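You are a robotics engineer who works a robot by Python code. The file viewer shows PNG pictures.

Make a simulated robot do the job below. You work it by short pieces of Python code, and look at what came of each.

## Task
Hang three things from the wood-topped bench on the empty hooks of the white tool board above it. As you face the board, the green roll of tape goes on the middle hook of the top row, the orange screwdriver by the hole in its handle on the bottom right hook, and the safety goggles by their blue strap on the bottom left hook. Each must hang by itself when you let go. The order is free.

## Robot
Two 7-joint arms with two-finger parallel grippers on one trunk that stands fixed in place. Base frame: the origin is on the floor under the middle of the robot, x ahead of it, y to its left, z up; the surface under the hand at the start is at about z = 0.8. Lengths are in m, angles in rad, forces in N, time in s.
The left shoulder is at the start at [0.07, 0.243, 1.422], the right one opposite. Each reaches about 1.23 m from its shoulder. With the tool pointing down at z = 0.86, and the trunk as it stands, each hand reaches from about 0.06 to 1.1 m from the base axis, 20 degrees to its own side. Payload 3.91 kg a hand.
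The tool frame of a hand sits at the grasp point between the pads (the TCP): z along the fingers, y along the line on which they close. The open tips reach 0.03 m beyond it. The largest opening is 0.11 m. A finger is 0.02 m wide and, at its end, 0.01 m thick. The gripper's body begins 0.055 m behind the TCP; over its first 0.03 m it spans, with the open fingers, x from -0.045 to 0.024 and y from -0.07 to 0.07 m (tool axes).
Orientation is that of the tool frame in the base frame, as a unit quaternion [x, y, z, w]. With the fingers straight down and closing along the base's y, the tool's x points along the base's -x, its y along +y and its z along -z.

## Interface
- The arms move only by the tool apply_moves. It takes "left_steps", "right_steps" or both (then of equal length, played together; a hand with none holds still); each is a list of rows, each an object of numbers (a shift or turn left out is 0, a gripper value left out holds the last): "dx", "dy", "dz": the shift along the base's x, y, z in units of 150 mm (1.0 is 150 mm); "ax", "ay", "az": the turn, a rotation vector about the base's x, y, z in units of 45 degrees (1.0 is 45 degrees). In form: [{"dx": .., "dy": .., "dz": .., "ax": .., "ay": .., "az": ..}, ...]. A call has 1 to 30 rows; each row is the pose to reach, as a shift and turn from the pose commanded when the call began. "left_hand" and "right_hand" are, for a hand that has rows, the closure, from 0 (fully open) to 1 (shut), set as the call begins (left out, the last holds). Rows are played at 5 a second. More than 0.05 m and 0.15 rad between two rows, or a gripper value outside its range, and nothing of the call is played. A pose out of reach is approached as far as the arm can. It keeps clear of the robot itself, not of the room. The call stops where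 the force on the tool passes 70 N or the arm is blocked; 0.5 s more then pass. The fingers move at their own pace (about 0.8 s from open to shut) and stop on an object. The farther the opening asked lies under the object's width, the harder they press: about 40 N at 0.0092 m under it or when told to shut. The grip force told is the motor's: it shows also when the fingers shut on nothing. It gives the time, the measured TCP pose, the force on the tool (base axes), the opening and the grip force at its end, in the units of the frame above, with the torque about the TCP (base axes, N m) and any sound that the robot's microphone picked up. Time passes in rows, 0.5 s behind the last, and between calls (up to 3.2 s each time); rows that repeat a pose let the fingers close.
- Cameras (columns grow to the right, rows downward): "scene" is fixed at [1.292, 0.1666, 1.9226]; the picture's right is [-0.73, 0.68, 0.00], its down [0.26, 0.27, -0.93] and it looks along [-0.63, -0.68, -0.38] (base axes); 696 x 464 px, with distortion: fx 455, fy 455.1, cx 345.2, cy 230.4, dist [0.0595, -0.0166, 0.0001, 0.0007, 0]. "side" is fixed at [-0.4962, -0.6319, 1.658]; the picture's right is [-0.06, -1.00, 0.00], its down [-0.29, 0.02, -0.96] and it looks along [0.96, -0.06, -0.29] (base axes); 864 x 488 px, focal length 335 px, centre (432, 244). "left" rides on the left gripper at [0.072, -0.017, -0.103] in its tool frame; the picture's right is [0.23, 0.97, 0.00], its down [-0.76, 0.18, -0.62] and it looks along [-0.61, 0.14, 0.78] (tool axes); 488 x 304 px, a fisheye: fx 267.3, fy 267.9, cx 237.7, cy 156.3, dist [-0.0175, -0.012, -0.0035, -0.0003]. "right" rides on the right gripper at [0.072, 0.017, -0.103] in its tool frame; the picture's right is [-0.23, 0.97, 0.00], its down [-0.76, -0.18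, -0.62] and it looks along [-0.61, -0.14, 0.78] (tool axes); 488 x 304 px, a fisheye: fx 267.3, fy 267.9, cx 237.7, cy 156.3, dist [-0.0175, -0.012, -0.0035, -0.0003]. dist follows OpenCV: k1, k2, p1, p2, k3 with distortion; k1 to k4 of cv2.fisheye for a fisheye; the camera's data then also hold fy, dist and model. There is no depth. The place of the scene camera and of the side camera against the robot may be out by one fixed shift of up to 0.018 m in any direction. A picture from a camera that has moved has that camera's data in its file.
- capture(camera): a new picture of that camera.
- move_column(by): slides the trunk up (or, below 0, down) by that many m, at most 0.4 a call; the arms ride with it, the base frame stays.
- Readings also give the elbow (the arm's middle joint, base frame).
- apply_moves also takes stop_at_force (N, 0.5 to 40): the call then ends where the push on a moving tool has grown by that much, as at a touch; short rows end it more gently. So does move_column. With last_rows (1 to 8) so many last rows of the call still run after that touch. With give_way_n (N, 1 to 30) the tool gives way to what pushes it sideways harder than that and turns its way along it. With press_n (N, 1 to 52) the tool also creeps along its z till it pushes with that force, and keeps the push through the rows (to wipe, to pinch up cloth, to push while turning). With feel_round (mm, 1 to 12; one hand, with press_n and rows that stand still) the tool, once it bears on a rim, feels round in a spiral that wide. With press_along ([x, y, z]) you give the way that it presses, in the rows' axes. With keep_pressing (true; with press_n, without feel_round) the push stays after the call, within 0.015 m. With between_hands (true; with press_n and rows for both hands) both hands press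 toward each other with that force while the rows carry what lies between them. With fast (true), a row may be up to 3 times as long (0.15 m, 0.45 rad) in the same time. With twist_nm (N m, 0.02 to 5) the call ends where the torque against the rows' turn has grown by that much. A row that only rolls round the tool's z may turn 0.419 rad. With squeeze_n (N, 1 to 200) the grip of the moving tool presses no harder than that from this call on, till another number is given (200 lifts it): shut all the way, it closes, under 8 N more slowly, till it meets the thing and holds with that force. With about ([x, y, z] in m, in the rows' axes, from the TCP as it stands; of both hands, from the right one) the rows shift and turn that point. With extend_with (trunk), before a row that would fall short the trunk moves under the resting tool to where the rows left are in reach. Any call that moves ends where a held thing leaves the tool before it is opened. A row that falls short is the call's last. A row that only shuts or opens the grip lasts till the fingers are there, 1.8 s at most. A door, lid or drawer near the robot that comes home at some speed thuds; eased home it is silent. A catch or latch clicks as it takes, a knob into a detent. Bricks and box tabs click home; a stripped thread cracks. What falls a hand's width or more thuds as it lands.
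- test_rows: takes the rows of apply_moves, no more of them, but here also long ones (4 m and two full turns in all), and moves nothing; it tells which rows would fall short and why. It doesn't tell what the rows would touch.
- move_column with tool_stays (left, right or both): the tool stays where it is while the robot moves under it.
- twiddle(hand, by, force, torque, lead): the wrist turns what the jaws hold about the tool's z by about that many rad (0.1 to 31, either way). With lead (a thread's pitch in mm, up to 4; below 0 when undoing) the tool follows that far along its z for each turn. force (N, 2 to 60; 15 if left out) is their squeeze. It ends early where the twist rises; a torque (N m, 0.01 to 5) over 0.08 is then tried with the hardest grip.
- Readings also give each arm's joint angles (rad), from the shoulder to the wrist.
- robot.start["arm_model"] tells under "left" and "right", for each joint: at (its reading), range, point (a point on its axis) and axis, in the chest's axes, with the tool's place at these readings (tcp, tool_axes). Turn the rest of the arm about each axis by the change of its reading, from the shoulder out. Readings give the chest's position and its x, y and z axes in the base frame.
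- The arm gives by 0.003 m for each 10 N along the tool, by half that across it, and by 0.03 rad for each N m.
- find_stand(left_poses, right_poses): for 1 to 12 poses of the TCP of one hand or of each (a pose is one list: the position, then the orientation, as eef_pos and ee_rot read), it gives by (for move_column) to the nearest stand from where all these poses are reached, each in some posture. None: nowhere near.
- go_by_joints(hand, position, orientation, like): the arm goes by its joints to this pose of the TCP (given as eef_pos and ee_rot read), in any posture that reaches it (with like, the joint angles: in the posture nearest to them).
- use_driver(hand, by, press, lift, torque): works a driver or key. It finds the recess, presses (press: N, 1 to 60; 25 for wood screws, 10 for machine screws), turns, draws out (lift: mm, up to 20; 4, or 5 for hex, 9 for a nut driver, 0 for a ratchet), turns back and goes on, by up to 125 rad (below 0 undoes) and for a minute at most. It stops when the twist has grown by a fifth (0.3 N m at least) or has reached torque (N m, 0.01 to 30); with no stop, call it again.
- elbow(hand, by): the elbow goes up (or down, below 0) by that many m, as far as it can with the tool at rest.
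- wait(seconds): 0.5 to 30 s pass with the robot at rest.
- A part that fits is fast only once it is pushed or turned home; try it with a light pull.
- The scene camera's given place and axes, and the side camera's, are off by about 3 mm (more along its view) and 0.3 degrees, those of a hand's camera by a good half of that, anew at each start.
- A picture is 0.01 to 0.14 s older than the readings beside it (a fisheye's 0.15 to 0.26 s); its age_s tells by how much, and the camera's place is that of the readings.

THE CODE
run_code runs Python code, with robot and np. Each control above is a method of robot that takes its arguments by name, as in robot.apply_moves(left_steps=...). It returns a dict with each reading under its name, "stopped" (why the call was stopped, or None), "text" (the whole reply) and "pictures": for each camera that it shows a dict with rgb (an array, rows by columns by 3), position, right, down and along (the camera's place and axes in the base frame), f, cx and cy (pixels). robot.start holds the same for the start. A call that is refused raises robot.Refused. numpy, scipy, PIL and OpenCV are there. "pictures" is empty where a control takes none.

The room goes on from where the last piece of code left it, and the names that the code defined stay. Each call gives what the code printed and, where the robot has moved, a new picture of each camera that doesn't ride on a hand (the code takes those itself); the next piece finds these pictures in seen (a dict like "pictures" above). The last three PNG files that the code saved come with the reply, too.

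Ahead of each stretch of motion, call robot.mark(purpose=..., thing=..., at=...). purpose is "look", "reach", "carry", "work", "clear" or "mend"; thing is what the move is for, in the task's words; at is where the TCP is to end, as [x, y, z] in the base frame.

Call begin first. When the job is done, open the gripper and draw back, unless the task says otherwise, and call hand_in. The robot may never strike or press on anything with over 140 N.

Request:
begin()

```text
The code runs in /workdir/runs/start0.
t: 0.0
left_eef_pos: [0.7363, -0.077, 1.8577]
left_ee_rot: [0.0, 1.0, 0.001, -0.001]
left_ft_force: [0.1, -0.2, -0.2]
left_torque: [0.02, -0.02, 0.04]
left_width: 0.1099
left_grasp_force: 0.0
left_joint angles: [2.407, 0.113, -1.707, 0.946, -0.848, 2.004, -2.203]
left_elbow: [0.4358, 0.2671, 1.8189]
right_eef_pos: [0.4626, -0.6626, 1.9001]
right_ee_rot: [0.0, 1.0, -0.001, 0.0]
right_ft_force: [0.4, -0.1, 0.5]
right_torque: [0.01, 0.01, -0.01]
right_width: 0.11
right_grasp_force: 0.0
right_joint angles: [2.491, -0.105, 1.351, 1.29, 0.695, 2.007, 1.641]
right_elbow: [0.3879, -0.2233, 1.8547]
trunk travel left (down, up): [-0.867, 0.073]
chest position: [0.011, -0.0026, 1.4209]
chest axes: [[1.0, 0.0, -0.0087], [0.0, 1.0, 0.002], [0.0087, -0.002, 1.0]]
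at 0 s; pictures: scene, side
```

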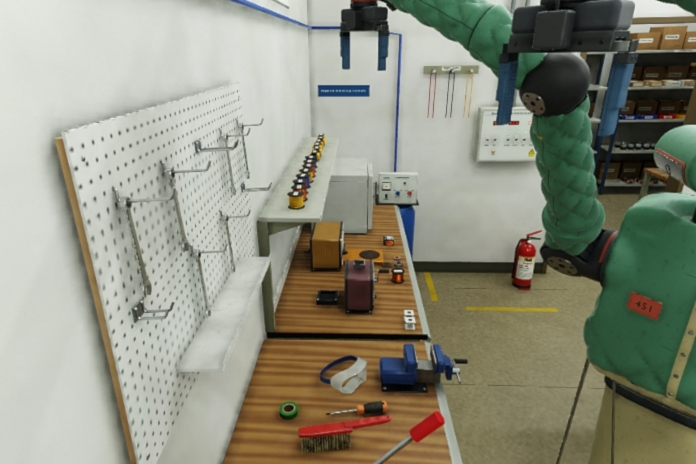

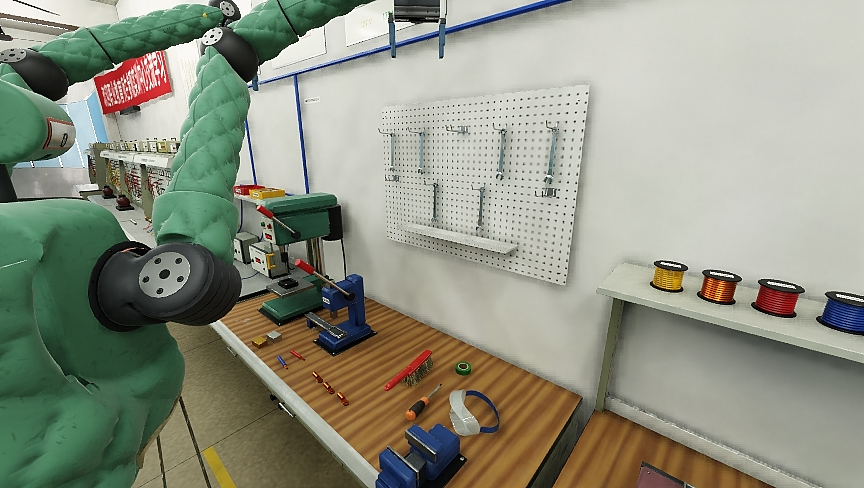

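```python
from PIL import Image
import cv2, json
print(robot.start.keys())
print(robot.start['arm_model'])
P={}
for c in ['scene','side','left','right']:
    r=robot.capture(camera=c)
    P[c]=r['pictures'][c]
    print(c,{k:v for k,v in P[c].items() if k!='rgb'})
def save(name,img,box=None,s=1):
    im=Image.fromarray(img)
    if box: im=im.crop(box)
    im=im.resize((int(im.width*s),int(im.height*s)),Image.LANCZOS)
    im.save(name)
save('a.png',P['side']['rgb'],(360,70,610,300),5)
save('b.png',P['scene']['rgb'],(40,70,300,400),4)
save('c.png',np.vstack([P['left']['rgb'],P['right']['rgb']]),None,2)
```

```text
dict_keys(['stopped', 'text', 't', 'left_eef_pos', 'left_ee_rot', 'left_ft_force', 'left_torque', 'left_width', 'left_grasp_force', 'left_joint angles', 'left_elbow', 'right_eef_pos', 'right_ee_rot', 'right_ft_force', 'right_torque', 'right_width', 'right_grasp_force', 'right_joint angles', 'right_elbow', 'trunk travel left (down, up)', 'chest position', 'chest axes', 'pictures', 'arm_model'])
{'left': {'at': [2.40681, 0.11292, -1.70728, 0.94527, -0.84893, 2.00381, -2.20191], 'range': [[-1.15192, 2.96706], [-0.40143, 2.56563], [-2.56563, 2.56563], [0.03491, 2.51327], [-2.86234, 2.86234], [-2.00713, 2.00713], [-3.00197, 3.00197]], 'point': [[0.0576, 0.1588, 0.0009], [0.0576, 0.2454, 0.0008], [0.1646, 0.2639, 0.1213], [0.4209, 0.2706, 0.4023], [0.5214, 0.1787, 0.4936], [0.7009, -0.0695, 0.6399], [0.7018, -0.0697, 0.5849]], 'axis': [[0.0, -1.0, 0.002], [-0.7478, 0.0014, 0.6639], [-0.6597, -0.1142, -0.7428], [0.7307, 0.1339, -0.6694], [-0.5288, 0.7311, -0.431], [0.8069, 0.5906, 0.0118], [-0.017, 0.0033, 0.9999]], 'slides': [False, False, False, False, False, False, False], 'tcp': [0.7041, -0.0702, 0.45], 'tool_axes': [[-0.9999, -0.0007, -0.017], [-0.0007, 1.0, -0.0033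], [0.017, -0.0033, -0.9999]]}, 'right': {'at': [2.49041, -0.10524, 1.35036, 1.2905, 0.69429, 2.00661, 1.64043], 'range': [[-1.15192, 2.96706], [-0.40143, 2.56563], [-2.56563, 2.56563], [0.03491, 2.51327], [-2.86234, 2.86234], [-2.00713, 2.00713], [-3.00197, 3.00197]], 'point': [[0.0576, -0.153, 0.0016], [0.0576, -0.2396, 0.0018], [0.1543, -0.2223, 0.1309], [0.3756, -0.2179, 0.4402], [0.4069, -0.3484, 0.5346], [0.4257, -0.6548, 0.6795], [0.4267, -0.655, 0.6245]], 'axis': [[0.0, -1.0, 0.002], [0.8007, -0.0012, -0.5991], [0.5958, 0.1066, 0.796], [0.7951, -0.2186, -0.5658], [0.0555, -0.9026, 0.4268], [0.9975, 0.0692, 0.0166], [0.017, -0.004, -0.9998]], 'slides': [False, False, False, False, False, False, False], 'tcp': [0.4289, -0.6555, 0.4895], 'tool_axes': [[-0.9999, 0.0003, -0.017], [0.0004, 1.0, -0.004], [0.017, -0.004, -0.9998]]}}
scene {'position': array([1.292 , 0.1666, 1.9226]), 'right': array([-0.7286,  0.6849,  0.    ]), 'down': array([ 0.2569,  0.2732, -0.927 ]), 'along': array([-0.6349, -0.6754, -0.375 ]), 'f': 455.0, 'cx': 345.2, 'cy': 230.4, 'fy': 455.1, 'dist': array([ 0.0595, -0.0166,  0.0001,  0.0007,  0.    ]), 'model': 'radial', 'age_s': 0.085}
side {'position': array([-0.4962, -0.6319,  1.658 ]), 'right': array([-0.0643, -0.9979,  0.    ]), 'down': array([-0.2857,  0.0184, -0.9581]), 'along': array([ 0.9562, -0.0616, -0.2863]), 'f': 334.7, 'cx': 432.0, 'cy': 244.0, 'age_s': 0.086}
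left {'position': array([ 0.6638, -0.0946,  1.9599]), 'right': array([-0.2266,  0.974 ,  0.0033]), 'down': array([0.763 , 0.1754, 0.6221]), 'along': array([ 0.6054,  0.1435, -0.7829]), 'f': 267.3, 'cx': 237.7, 'cy': 156.3, 'fy': 267.9, 'dist': array([-0.0175, -0.012 , -0.0035, -0.0003]), 'model': 'fisheye', 'age_s': 0.205}
right {'position': array([ 0.3898, -0.6451,  2.0043]), 'right': array([0.2274, 0.9738, 0.    ]), 'down': array([ 0.7616, -0.178 ,  0.623 ]), 'along': array([ 0.6067, -0.1417, -0.7822]), 'f': 267.3, 'cx': 237.7, 'cy': 156.3, 'fy': 267.9, 'dist': array([-0.0175, -0.012 , -0.0035, -0.0003]), 'model': 'fisheye', 'age_s': 0.241}
at 0 s; pictures: a.png, b.png, c.png
```

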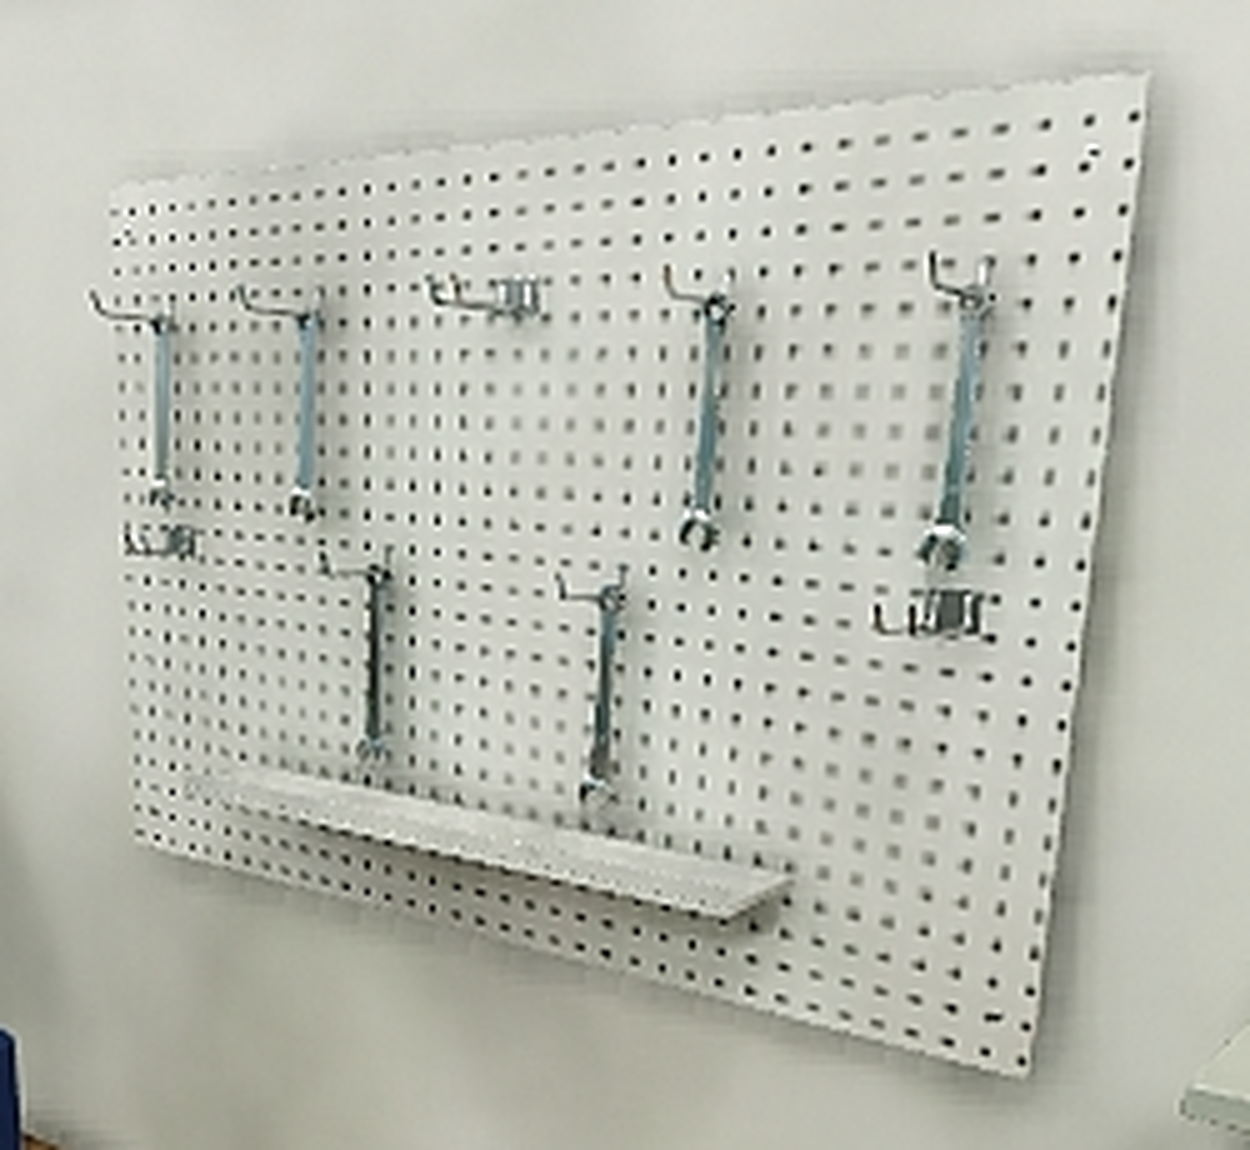

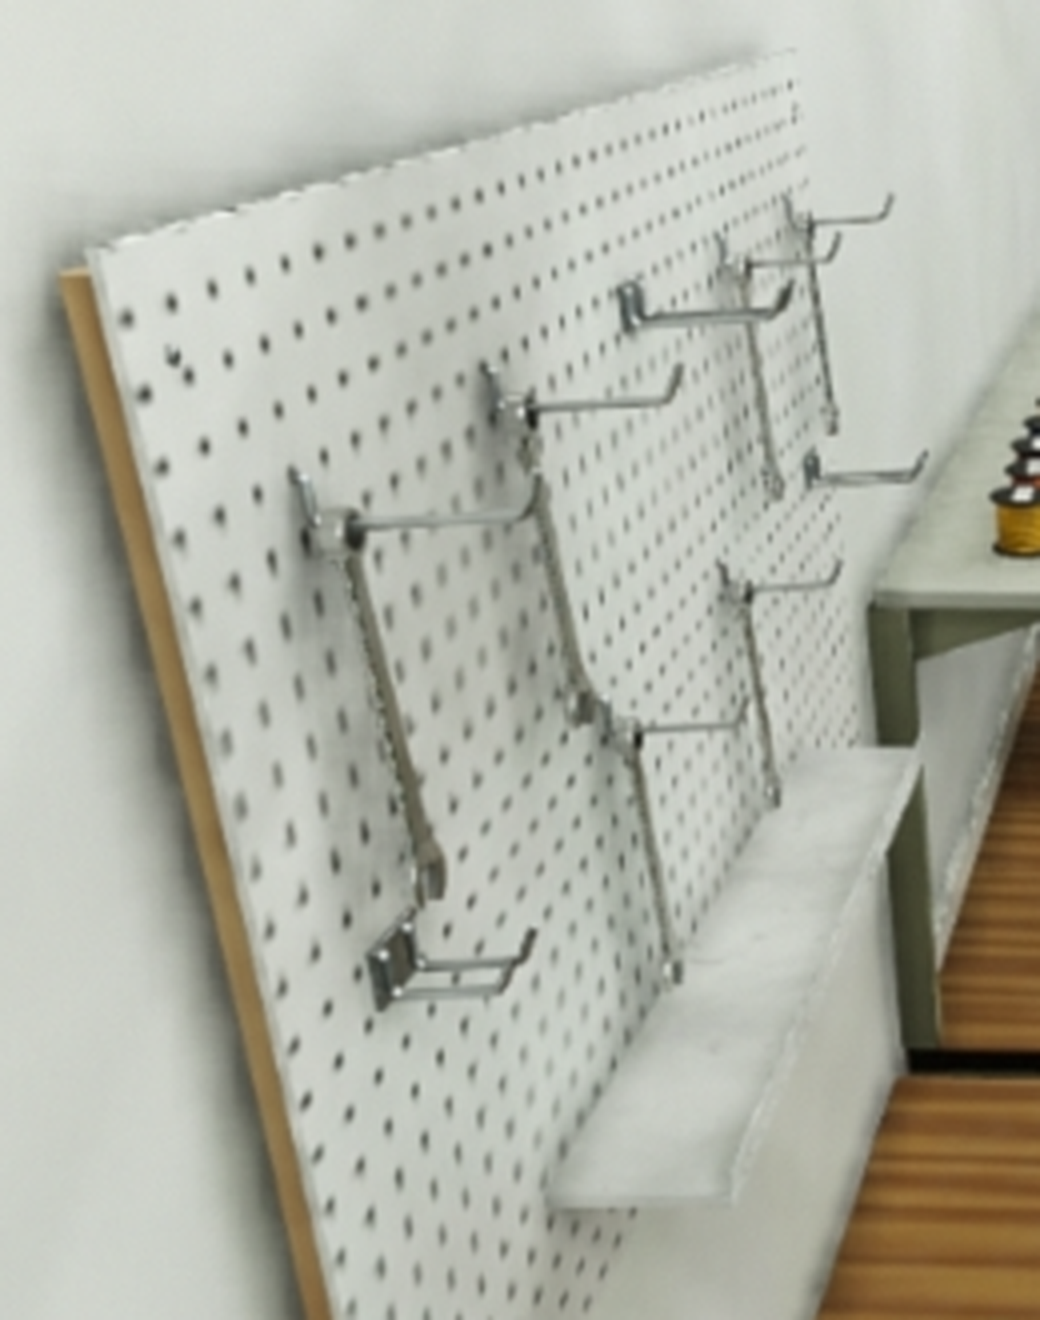

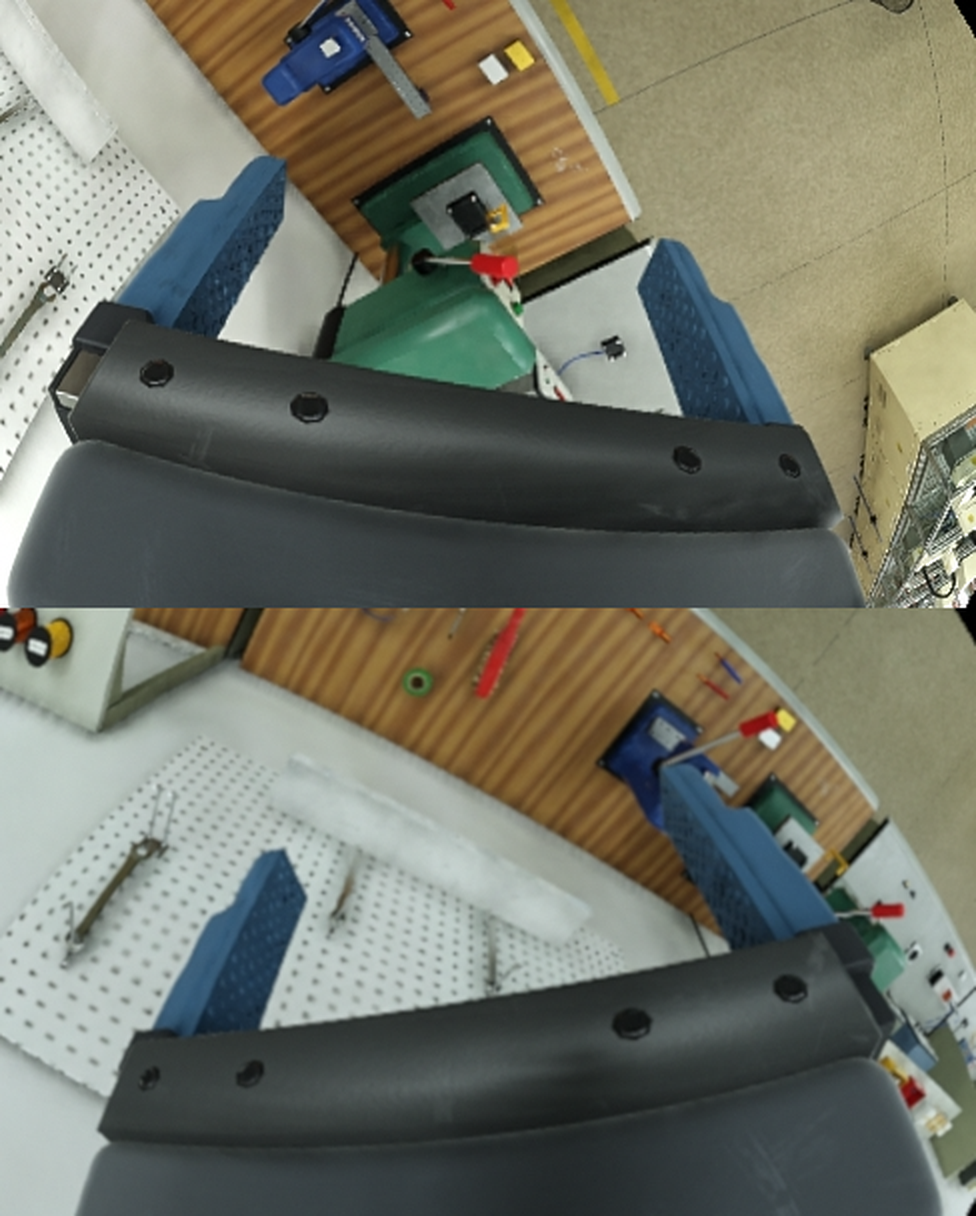

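```python
from scipy.spatial.transform import Rotation as R
np.set_printoptions(precision=4,suppress=True,linewidth=160)
def cap(c,n=1):
    ims=[]
    for i in range(n):
        p=robot.capture(camera=c)['pictures'][c]
        ims.append(p['rgb'].astype(float))
    p=dict(p); p['rgb']=np.clip(np.mean(ims,0)+.5,0,255).astype(np.uint8)
    return p
def Kd(p):
    K=np.array([[p['f'],0,p['cx']],[0,p.get('fy',p['f']),p['cy']],[0,0,1.]])
    return K,np.array(p.get('dist',np.zeros(5)),float)
def Rc(p):
    M=np.array([p['right'],p['down'],p['along']],float).T
    u,s,vt=np.linalg.svd(M); return u@vt
def ray(p,uv):
    K,d=Kd(p); uv=np.array(uv,float).reshape(-1,1,2)
    if p.get('model')=='fisheye': n=cv2.fisheye.undistortPoints(uv,K,d)
    else: n=cv2.undistortPoints(uv,K,d)
    n=n.reshape(-1,2); v=np.c_[n,np.ones(len(n))]@Rc(p).T
    v/=np.linalg.norm(v,axis=1)[:,None]
    return v[0] if len(v)==1 else v
def proj(p,X):
    K,d=Kd(p); X=np.array(X,float).reshape(-1,3)
    c=(X-p['position'])@Rc(p)
    if p.get('model')=='fisheye':
        r=np.hypot(c[:,0],c[:,1]); th=np.arctan2(r,c[:,2]); td=th*(1+d[0]*th**2+d[1]*th**4+d[2]*th**6+d[3]*th**8)
        uv=np.c_[K[0,0]*td*c[:,0]/r+K[0,2],K[1,1]*td*c[:,1]/r+K[1,2]]
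    else:
        uv=cv2.projectPoints(c,np.zeros(3),np.zeros(3),K,d)[0].reshape(-1,2)
    return uv[0] if len(uv)==1 else uv
def tri(*obs):
    A=np.zeros((3,3));b=np.zeros(3)
    for p,uv in obs:
        v=ray(p,uv);M=np.eye(3)-np.outer(v,v);A+=M;b+=M@p['position']
    X=np.linalg.solve(A,b)
    res=[np.linalg.norm(np.cross(X-p['position'],ray(p,uv))) for p,uv in obs]
    return X,np.array(res)
def onz(p,uv,z):
    v=ray(p,uv); return p['position']+v*(z-p['position'][2])/v[2]
def onpl(p,uv,X0,n):
    v=ray(p,uv); return p['position']+v*((np.array(X0)-p['position'])@n)/(v@n)
from PIL import ImageDraw
def zoom(p,box,s,pts=None,grid=True,name=None,lines=None):
    img=p['rgb'] if isinstance(p,dict) else p
    im=Image.fromarray(img).crop(box); im=im.resize((int(im.width*s),int(im.height*s)),Image.BICUBIC)
    d=ImageDraw.Draw(im)
    if grid:
        st=10 if s>=5 else (20 if s>=2.5 else 50)
        for u in range((box[0]//st+1)*st,box[2],st):
            x=(u-box[0]+.5)*s; d.line([(x,0),(x,7)],fill=(255,0,255)); d.text((x+2,6),str(u),fill=(255,0,255))
        for v in range((box[1]//st+1)*st,box[3],st):
            y=(v-box[1]+.5)*s; d.line([(0,y),(7,y)],fill=(255,0,255)); d.text((8,y-5),str(v),fill=(255,0,255))
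    if pts is not None:
        for q in np.array(pts).reshape(-1,2):
            x=(q[0]-box[0]+.5)*s;y=(q[1]-box[1]+.5)*s
            d.ellipse([x-2,y-2,x+2,y+2],fill=(255,0,0))
    if lines is not None:
        for L in lines:
            d.line([((q[0]-box[0]+.5)*s,(q[1]-box[1]+.5)*s) for q in L],fill=(255,0,0))
    if name: im.save(name)
    return im
P0={c:cap(c,8) for c in ['scene','side','left','right']}
zoom(P0['side'],(375,340,515,460),9,name='a.png')
zoom(P0['scene'],(265,335,415,460),8,name='b.png')
zoom(P0['right'],(0,0,320,200),4,name='c.png')
```

```text
at 0 s; pictures: a.png, b.png, c.png
```

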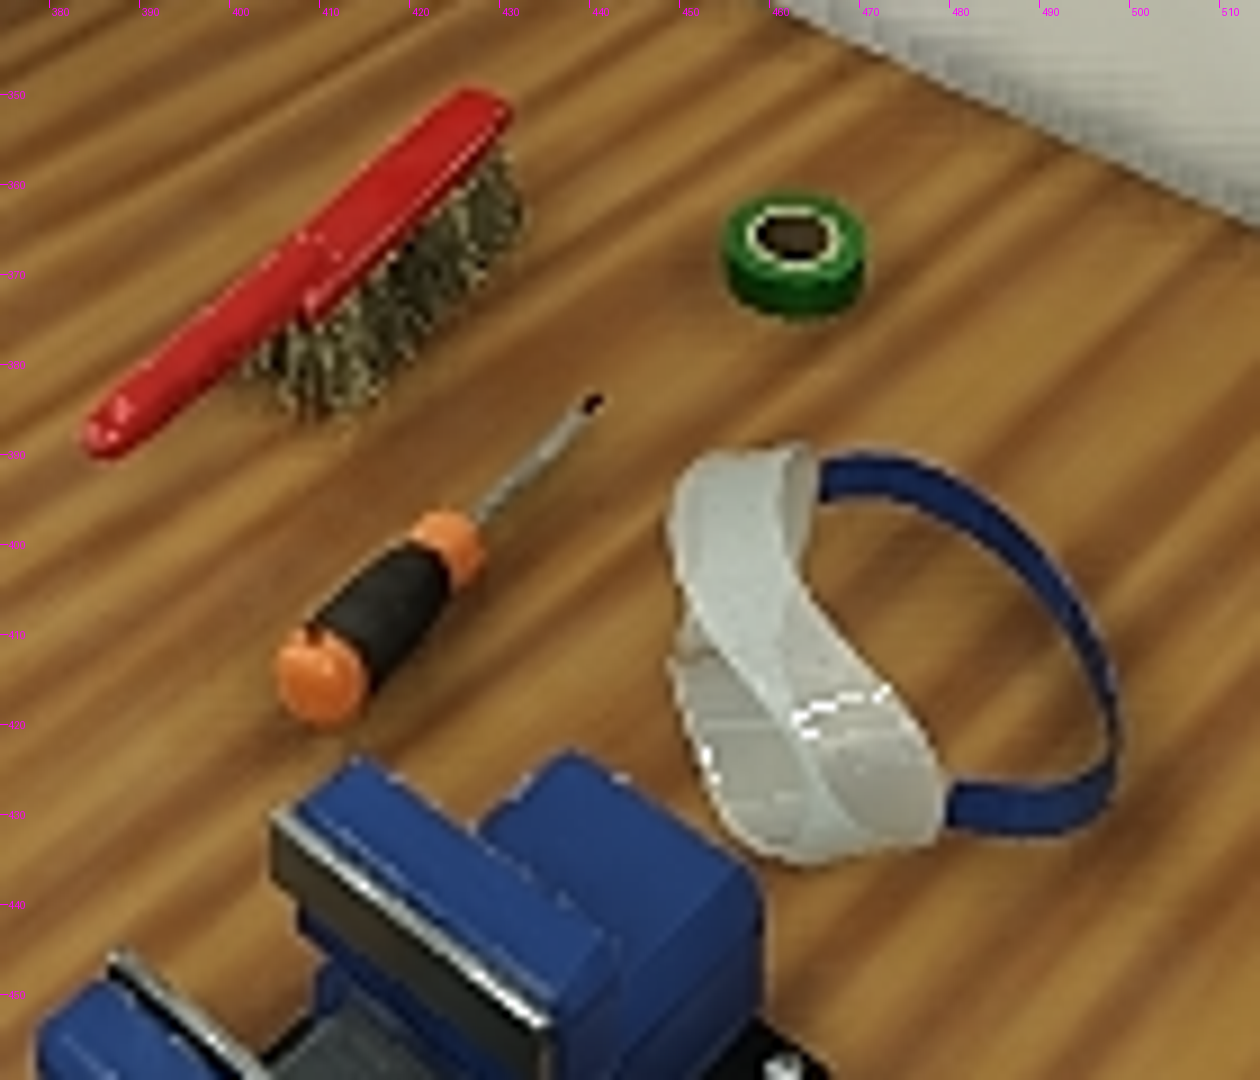

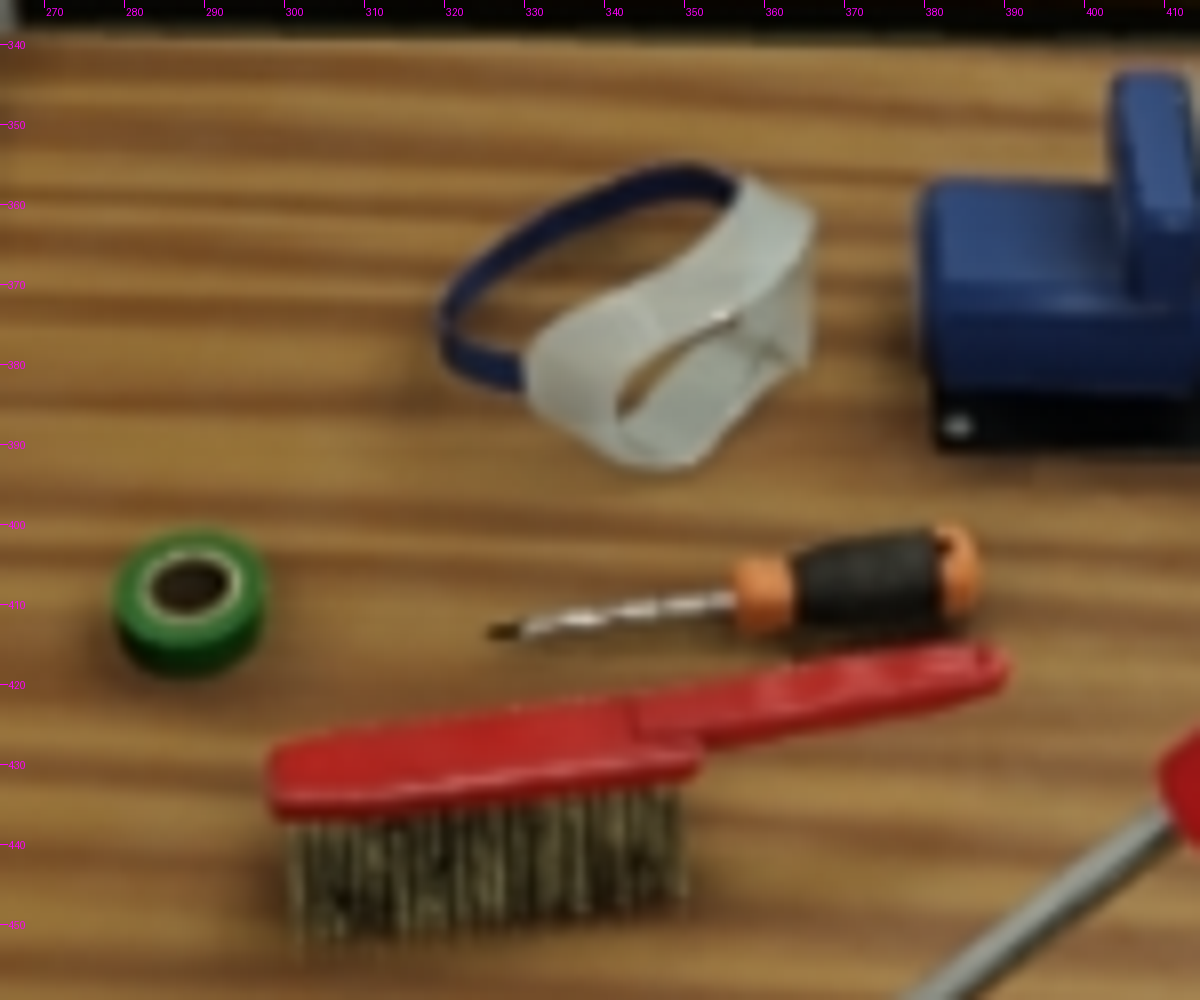

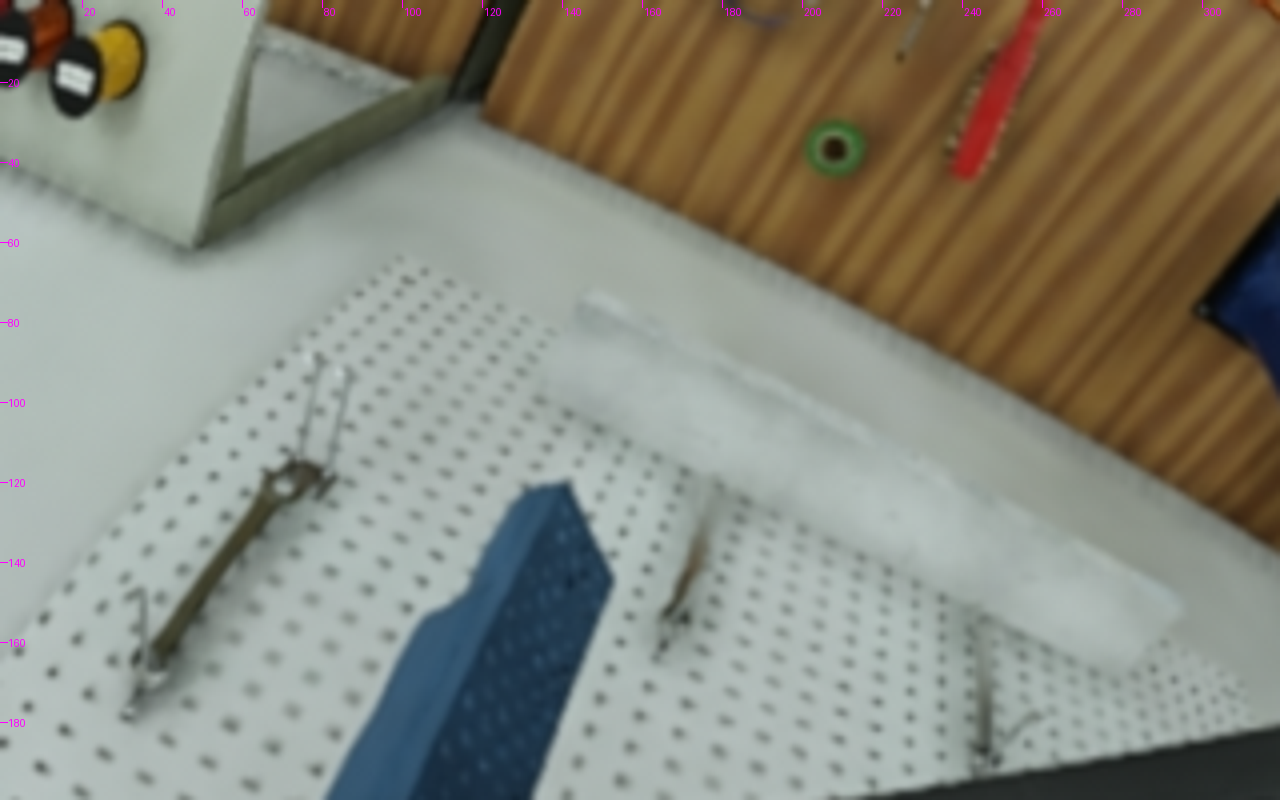

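```python
S,D,Rr,L=P0['scene'],P0['side'],P0['right'],P0['left']
print('tape top',tri((S,(288.3,407.7)),(D,(462.9,365.7)),(Rr,(208,36.5))),tri((S,(288.3,407.7)),(D,(462.9,365.7))))
print('sd tip',tri((S,(325.4,413.6)),(D,(441.3,383.6)),(Rr,(224.3,14.5))))
print('sd hole',tri((S,(382.3,402.2)),(D,(409.3,409.6))))
print('sd collar',tri((S,(359.8,408.6)),(D,(424.2,400.4))))
print('sd end',tri((S,(384,405.7)),(D,(410.1,414.8))))
print('strap a',tri((S,(329.8,380.8)),(D,(465.5,392.8))))
print('strap b',tri((S,(356,358.5)),(D,(479.6,428.8))))
print('brush hole',tri((S,(387.5,416.5)),(D,(386.5,386.5))))
ims=[zoom(D,(438,115,478,145),14),zoom(D,(526,178,566,208),14),zoom(D,(374,162,414,192),14),
zoom(S,(188,130,244,172),10),zoom(S,(228,168,284,210),10),zoom(S,(124,290,180,332),10)]
W=Image.new('RGB',(560*3,420*2))
for i,im in enumerate(ims): W.paste(im,(560*(i%3),420*(i//3)))
W.save('a.png')
zoom(Rr,(20,70,120,190),9,name='b.png')
```

```text
tape top (array([ 0.6202, -0.8279,  0.8175]), array([0.0055, 0.0031, 0.0062])) (array([ 0.6207, -0.8238,  0.8183]), array([0.0028, 0.0028]))
sd tip (array([ 0.5402, -0.7346,  0.8041]), array([0.0052, 0.0025, 0.0056]))
sd hole (array([ 0.391 , -0.6149,  0.8341]), array([0.0006, 0.0006]))
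sd collar (array([ 0.4495, -0.6634,  0.8136]), array([0.0031, 0.0031]))
sd end (array([ 0.3849, -0.6151,  0.8174]), array([0.003, 0.003]))
strap a (array([ 0.4513, -0.8076,  0.8369]), array([0.0011, 0.0011]))
strap b (array([ 0.2999, -0.8281,  0.8369]), array([0.0016, 0.0016]))
brush hole (array([ 0.4558, -0.5376,  0.873 ]), array([0.002, 0.002]))
at 0 s; pictures: a.png, b.png
```

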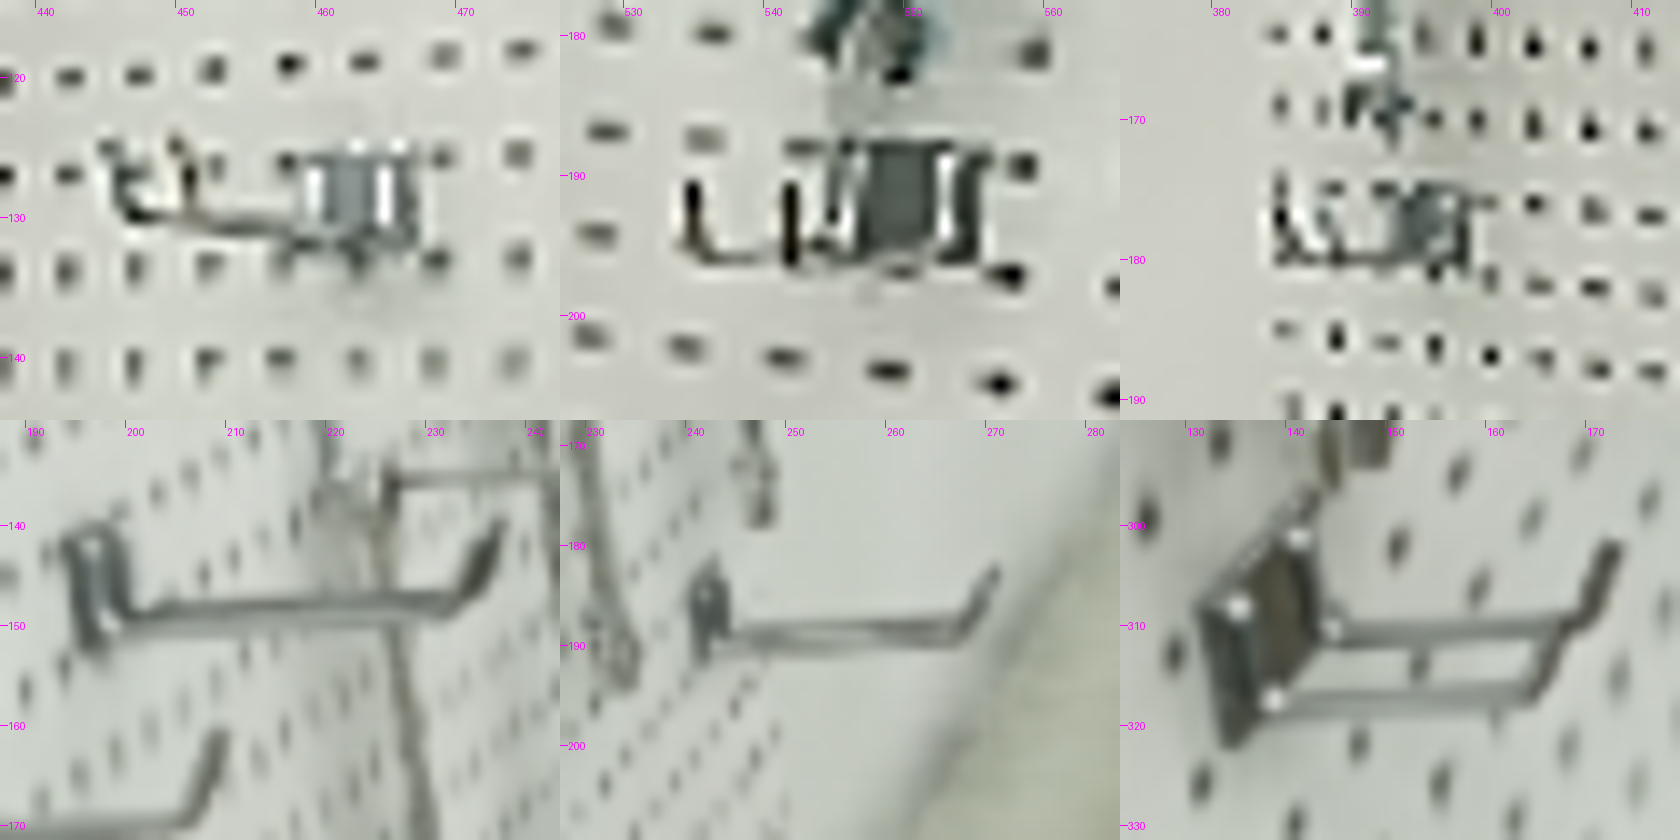

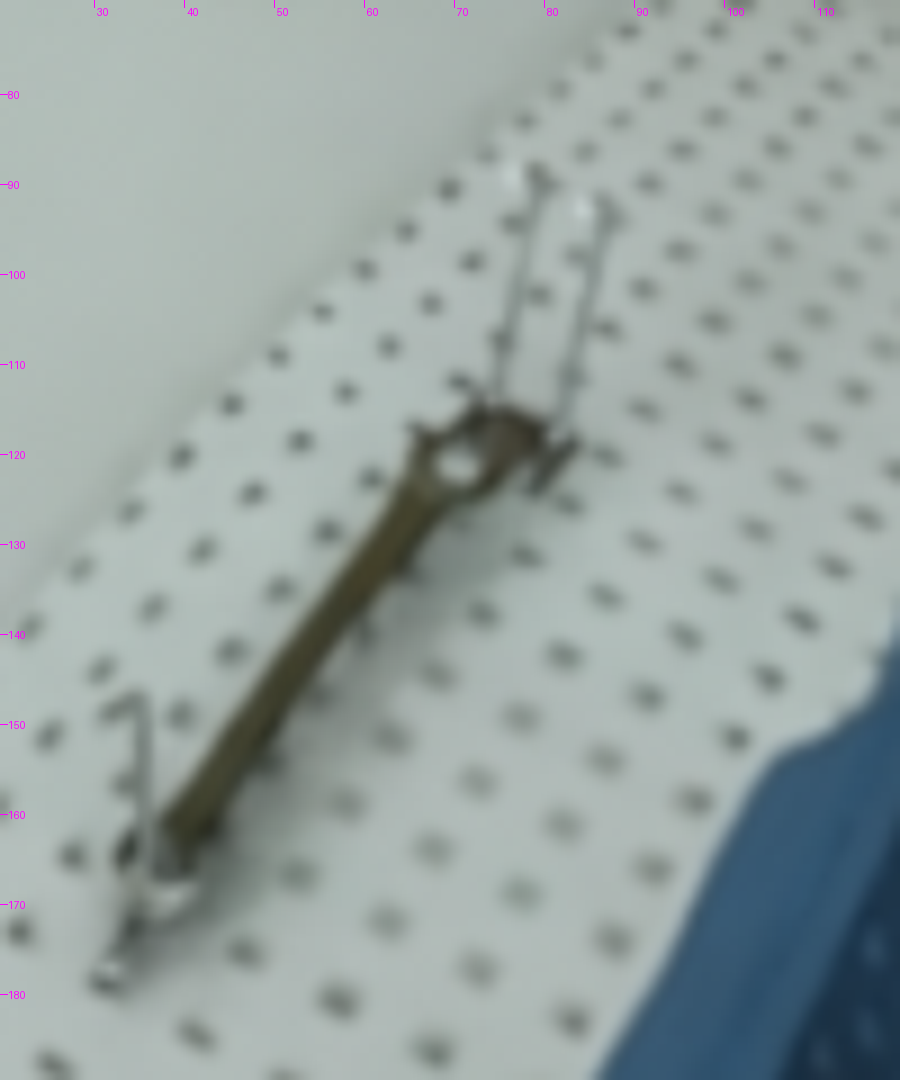

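```python
H={'TM Ltip':[(D,(445.3,125)),(S,(236,141.5))],'TM Rtip':[(D,(450,124.4)),(S,(237.3,139.5))],
'TM Lbend':[(D,(447,129.8)),(S,(232.5,148.5))],'TM Rbend':[(D,(451.3,129.7)),(S,(234,146.7))],
'TM Lroot':[(D,(460,131.5)),(S,(198.7,150))],'TM Rroot':[(D,(465,131.6)),(S,(200.5,148.5))],
'BR Ltip':[(D,(535,190.4)),(S,(270,184)),(Rr,(84.3,92.5))],'BR Rtip':[(D,(542,190.6)),(S,(271,182.3)),(Rr,(76.5,89))],
'BR Lbend':[(D,(535.5,196)),(S,(266.7,189.7)),(Rr,(87,93))],'BR Rbend':[(D,(542,196.3)),(S,(268,188)),(Rr,(79.6,89.7))],
'BR Lroot':[(D,(546,195.5)),(S,(242.5,190.3))],'BR Rroot':[(D,(553,196)),(S,(244,188.5))],
'BL Ltip':[(D,(384.8,174)),(S,(167.5,309.5))],'BL Rtip':[(D,(388,174.5)),(S,(172.8,302))],
'BL Lbend':[(D,(385.7,179.8)),(S,(164,317))],'BL Rbend':[(D,(389,180)),(S,(169.7,310))],
'BL Lroot':[(D,(393,180)),(S,(138.7,318))],'BL Rroot':[(D,(397,180)),(S,(144.5,311))],
'board TL':[(D,(381.2,106.6)),(S,(63.5,132))],'board TR':[(D,(589.4,83.6)),(S,(238.5,82))],
'shelf FR':[(D,(505,253)),(S,(269.5,256.5))],
}
for k,v in H.items(): print(k,*tri(*v))
print('table back',onz(D,(583,397),.8),onz(D,(365,295),.8))
print('vise',tri((S,(380,357)),(D,(458,437))),)
zoom(P0['side'],(200,180,600,488),3,name='a.png')
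zoom(P0['scene'],(200,280,500,464),4,name='b.png')
```

```text
TM Ltip [ 0.7614 -0.7601  1.7215] [0.0013 0.0013]
TM Rtip [ 0.7488 -0.7754  1.7226] [0.0016 0.0016]
TM Lbend [ 0.768  -0.7671  1.7055] [0.0014 0.0014]
TM Rbend [ 0.7558 -0.7812  1.7056] [0.0012 0.0012]
TM Lroot [ 0.823  -0.8222  1.7014] [0.0017 0.0017]
TM Rroot [ 0.8102 -0.8391  1.7006] [0.0018 0.0018]
BR Ltip [ 0.5115 -1.0153  1.5208] [0.002  0.0046 0.005 ]
BR Rtip [ 0.4968 -1.0311  1.5211] [0.0023 0.0054 0.0049]
BR Lbend [ 0.5203 -1.0224  1.5024] [0.0026 0.0046 0.0055]
BR Rbend [ 0.5057 -1.0372  1.5028] [0.0027 0.0056 0.0059]
BR Lroot [ 0.5741 -1.0752  1.4959] [0.0004 0.0004]
BR Rroot [ 0.5586 -1.0919  1.4957] [0.0011 0.0011]
BL Ltip [ 1.0585 -0.5143  1.5224] [0.0062 0.0062]
BL Rtip [ 1.0422 -0.5302  1.5222] [0.0054 0.0054]
BL Lbend [ 1.0623 -0.5202  1.501 ] [0.0005 0.0005]
BL Rbend [ 1.0461 -0.5358  1.5011] [0.0011 0.0011]
BL Lroot [ 1.0917 -0.552   1.4971] [0.0002 0.0002]
BL Rroot [ 1.0759 -0.5704  1.4972] [0.0018 0.0018]
board TL [ 1.147  -0.5069  1.8191] [0.0012 0.0012]
board TR [ 0.5127 -1.144   1.8189] [0.0032 0.0032]
shelf FR [ 0.5704 -0.9507  1.3029] [0.0012 0.0012]
table back [ 0.4474 -1.2282  0.8   ] [ 1.3407 -0.3521  0.8   ]
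vise (array([ 0.2511, -0.754 ,  0.8609]), array([0., 0.]))
at 0 s; pictures: a.png, b.png
```

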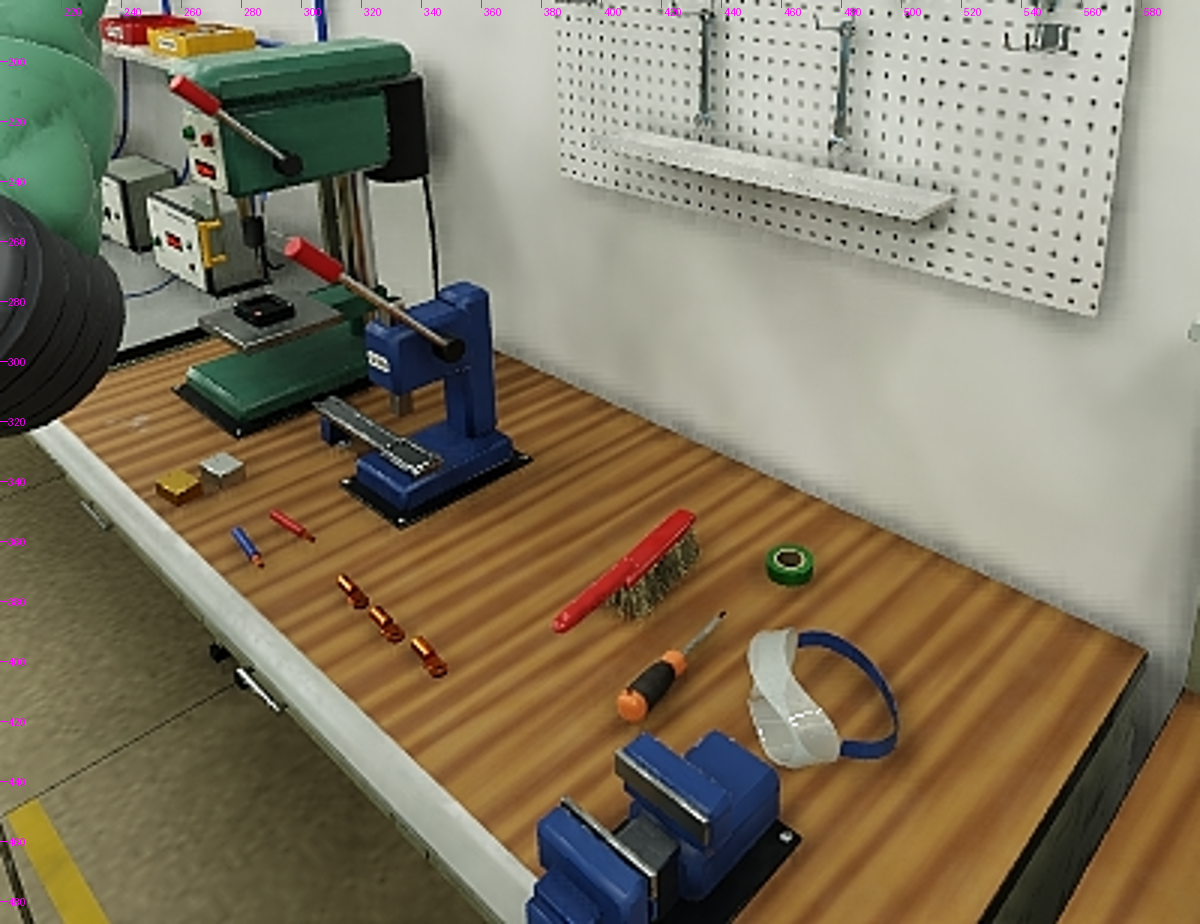

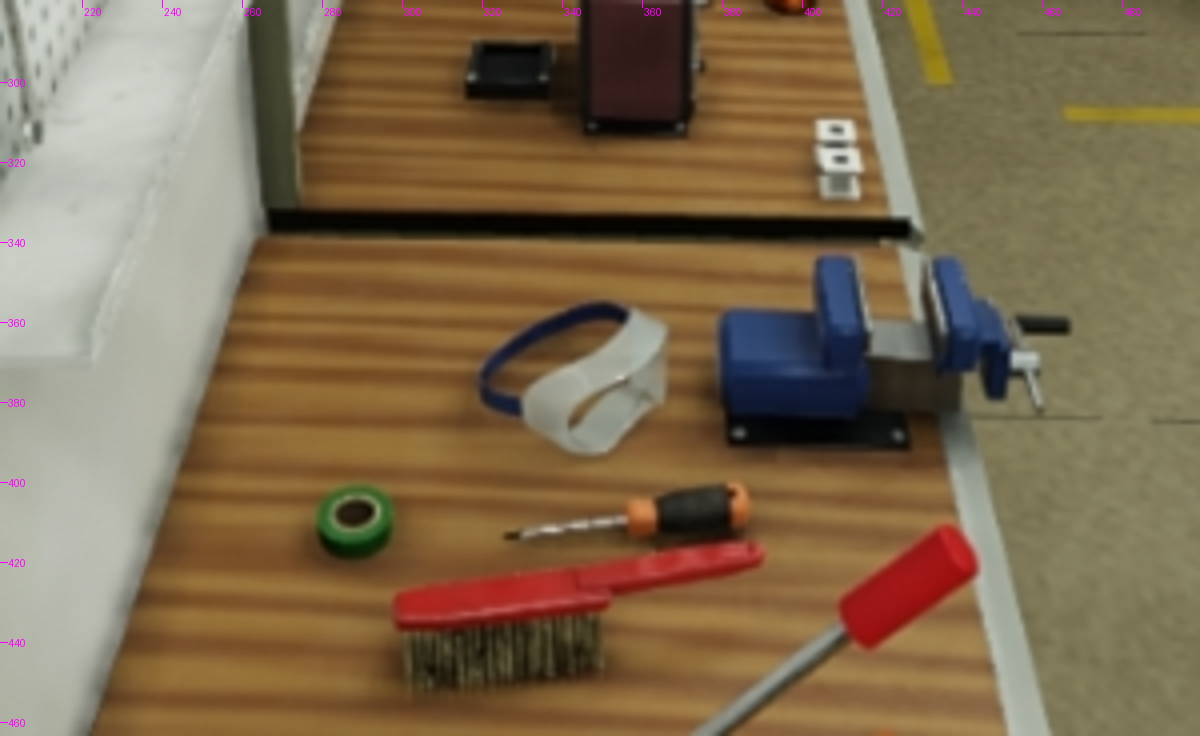

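```python
n_=np.array([1,-1,0])/2**.5; l_=np.array([1,1,0])/2**.5; z_=np.array([0,0,1.])
B=np.array([n_,l_,z_]).T
def b2w(v): return np.array(v,float)@B.T
def w2b(v): return np.array(v,float)@B
am=robot.start['arm_model']['right']
q0=np.array(am['at']); rng=np.array(am['range']); pts=np.array(am['point']); axs=np.array(am['axis'])
T0=np.array(am['tool_axes']).T; tcp0=np.array(am['tcp'])
Rt0=R.from_quat(robot.start['right_ee_rot']).as_matrix()
u,s,vt=np.linalg.svd(Rt0@T0.T); Rch=u@vt; pch=np.array(robot.start['right_eef_pos'])-Rch@tcp0
print(Rch,pch)
def fk(q,dz=0,all=False):
    M=np.eye(3);t=np.zeros(3);J=[];A=[]
    for i in range(7):
        J.append(Rch@(M@pts[i]+t)+pch+[0,0,dz]);A.append(Rch@M@axs[i])
        Ri=R.from_rotvec(axs[i]/np.linalg.norm(axs[i])*(q[i]-q0[i])).as_matrix()
        t=M@(pts[i]-Ri@pts[i])+t; M=M@Ri
    p=Rch@(M@tcp0+t)+pch+[0,0,dz]; Rt=Rch@M@T0
    return (p,Rt,np.array(J),np.array(A)) if all else (p,Rt)
from scipy.optimize import least_squares
def ik(p,Rt,qi,dz=0,w=.01):
    def f(q):
        a,b=fk(q,dz); return np.r_[(a-p)*3,R.from_matrix(b@Rt.T).as_rotvec(),w*(q-qi)]
    r=least_squares(f,np.clip(qi,rng[:,0]+1e-3,rng[:,1]-1e-3),bounds=(rng[:,0],rng[:,1]))
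    return r.x,np.linalg.norm(r.fun[:6])
def frame(zb,xb):
    z=b2w(zb);z/=np.linalg.norm(z);x=b2w(xb);x=x-z*(x@z);x/=np.linalg.norm(x)
    return np.array([x,np.cross(z,x),z]).T
def down(a):
    a=np.radians(a); return frame([0,0,-1],[np.cos(a),np.sin(a),0])
for k,v in dict(tape=(0.6202,-0.826,0.81),sdtip=(.5402,-.7346,.804),sdend=(.385,-.615,.817),ga=(.4513,-.8076,.837),gb=(.2999,-.8281,.837),vise=(.251,-.754,.86),hand=robot.start['right_eef_pos'],lh=robot.start['left_eef_pos'],shelf=(.5704,-.9507,1.303)).items(): print(k,w2b(v))
print('lever',w2b(tri((S,(437,417)),(D,(297,261)))[0]),tri((S,(437,417)),(D,(297,261)))[1])
print('brush end',w2b(tri((S,(299,431)),(D,(428,351)))[0]),w2b((.4558,-.5376,.873)))
print('vise jaw',w2b(tri((S,(412,361)),(D,(406,430)))[0]))
qi=np.array([0.7,0.3,0.2,1.0,0,1.0,0])
for a in range(-180,180,45):
    for qi in ([0.9,0.6,0.8,1.0,0.7,1.0,1.0],):
        q,e=ik(np.array([.62,-.826,.835]),down(a),np.array(qi)); print(a,q,round(e,3),fk(q,all=True)[2][3])
for nm,pb in dict(TM=(1.07,-.01,1.72),BR=(1.07,-.36,1.47),BL=(1.1,.37,1.40)).items():
  for xb in ([0,0,1],[0,1,0],[0,-1,0],[0,0,-1]):
    q,e=ik(b2w(pb),frame([1,0,-.2],xb),np.array([1.2,0.6,0.8,1.0,0.7,1.0,1.0])); print(nm,xb,q,round(e,3),fk(q,all=True)[2][3])
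```

```text
[[ 0.9999 -0.0003  0.017 ]
 [ 0.0003  1.     -0.002 ]
 [-0.017   0.002   0.9999]] [ 0.0252 -0.0063  1.4193]
tape [ 1.0226 -0.1455  0.81  ]
sdtip [ 0.9014 -0.1375  0.804 ]
sdend [ 0.7071 -0.1626  0.817 ]
ga [ 0.8902 -0.2519  0.837 ]
gb [ 0.7976 -0.3735  0.837 ]
vise [ 0.7106 -0.3557  0.86  ]
hand [ 0.7956 -0.1414  1.9001]
lh [0.5751 0.4662 1.8577]
shelf [ 1.0756 -0.2689  1.303 ]
lever [0.6374 0.3319 1.2494] [0.0015 0.0015]
brush end [ 0.9663 -0.0105  0.8552] [ 0.7024 -0.0578  0.873 ]
vise jaw [ 0.6012 -0.2655  0.9131]
-180 [1.2894 0.1943 2.0355 1.2628 1.7412 1.1071 2.3626] 0.0 [ 0.5806 -0.3826  1.2539]
-135 [1.259  0.18   1.9931 1.2627 1.7839 1.1422 1.585 ] 0.0 [ 0.5775 -0.3758  1.2397]
-90 [1.212  0.1608 1.9285 1.2628 1.848  1.1946 0.814 ] 0.0 [ 0.5714 -0.3666  1.2179]
-45 [1.1378 0.1374 1.8278 1.263  1.9459 1.2732 0.0568] 0.0 [ 0.5589 -0.3553  1.1844]
0 [ 1.0242  0.1168  1.6758  1.2631  2.0926  1.3846 -0.6734] 0.0 [ 0.5338 -0.3453  1.1356]
45 [ 0.8624  0.1173  1.4607  1.2631  2.3055  1.525  -1.3563] 0.0 [ 0.4873 -0.3456  1.0727]
90 [ 0.6573  0.1691  1.1841  1.2629  2.6041  1.6686 -1.9669] 0.0 [ 0.4128 -0.3706  1.008 ]
135 [1.4665 0.2926 2.2779 1.3224 1.5725 0.8847 3.002 ] 0.072 [ 0.5867 -0.4287  1.3384]
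TM [0, 0, 1] [ 1.3566  0.1861  0.5859  1.7047  2.6356  1.4128 -0.411 ] 0.0 [ 0.6044 -0.3659  1.3333]
TM [0, 1, 0] [ 1.5059  0.0057  0.7955  1.7048 -0.6596 -1.2737  0.9437] 0.0 [ 0.624  -0.2752  1.406 ]
TM [0, -1, 0] [ 1.6137 -0.0861  0.9344  1.7045  2.4006  1.1755  0.8207] 0.0 [ 0.6232 -0.2289  1.4603]
TM [0, 0, -1] [ 1.1481  1.0053 -0.1572  1.7047  0.2107 -1.5551  0.4848] 0.0 [ 0.3661 -0.6992  1.3297]
BR [0, 0, 1] [ 1.7454  0.2739  1.4976  1.8109 -0.3633 -1.307   1.6128] 0.0 [ 0.5861 -0.4276  1.5068]
BR [0, 1, 0] [ 0.5699  0.6765  0.9936  1.8107  0.304  -1.348   1.2711] 0.0 [ 0.3144 -0.6085  1.0899]
BR [0, -1, 0] [1.5771 0.2935 1.4035 1.8107 2.8623 1.3625 0.2137] 0.0 [ 0.5901 -0.4371  1.4248]
BR [0, 0, -1] [-0.0228  0.9476  1.0056  1.8106  0.5184 -1.1356  0.2038] 0.0 [ 0.0939 -0.7032  1.1289]
BL [0, 0, 1] [ 1.0018 -0.1589  0.4848  1.4229  2.2438  0.8803  0.2123] 0.0 [ 0.5505 -0.1772  1.1542]
BL [0, 1, 0] [ 0.9121  0.1558  0.0731  1.4231  2.4734  1.1311 -1.063 ] 0.0 [ 0.5252 -0.3323  1.1184]
BL [0, -1, 0] [ 1.1864 -0.3773  0.8869  1.4228  2.0936  0.628   1.5334] 0.0 [ 0.5661 -0.0732  1.2448]
BL [0, 0, -1] [ 0.9507 -0.0387  0.3179  1.4232 -0.8119 -0.9865  0.3261] 0.0 [ 0.5411 -0.2364  1.1301]
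at 0 s; pictures: none, as the robot has not moved
```

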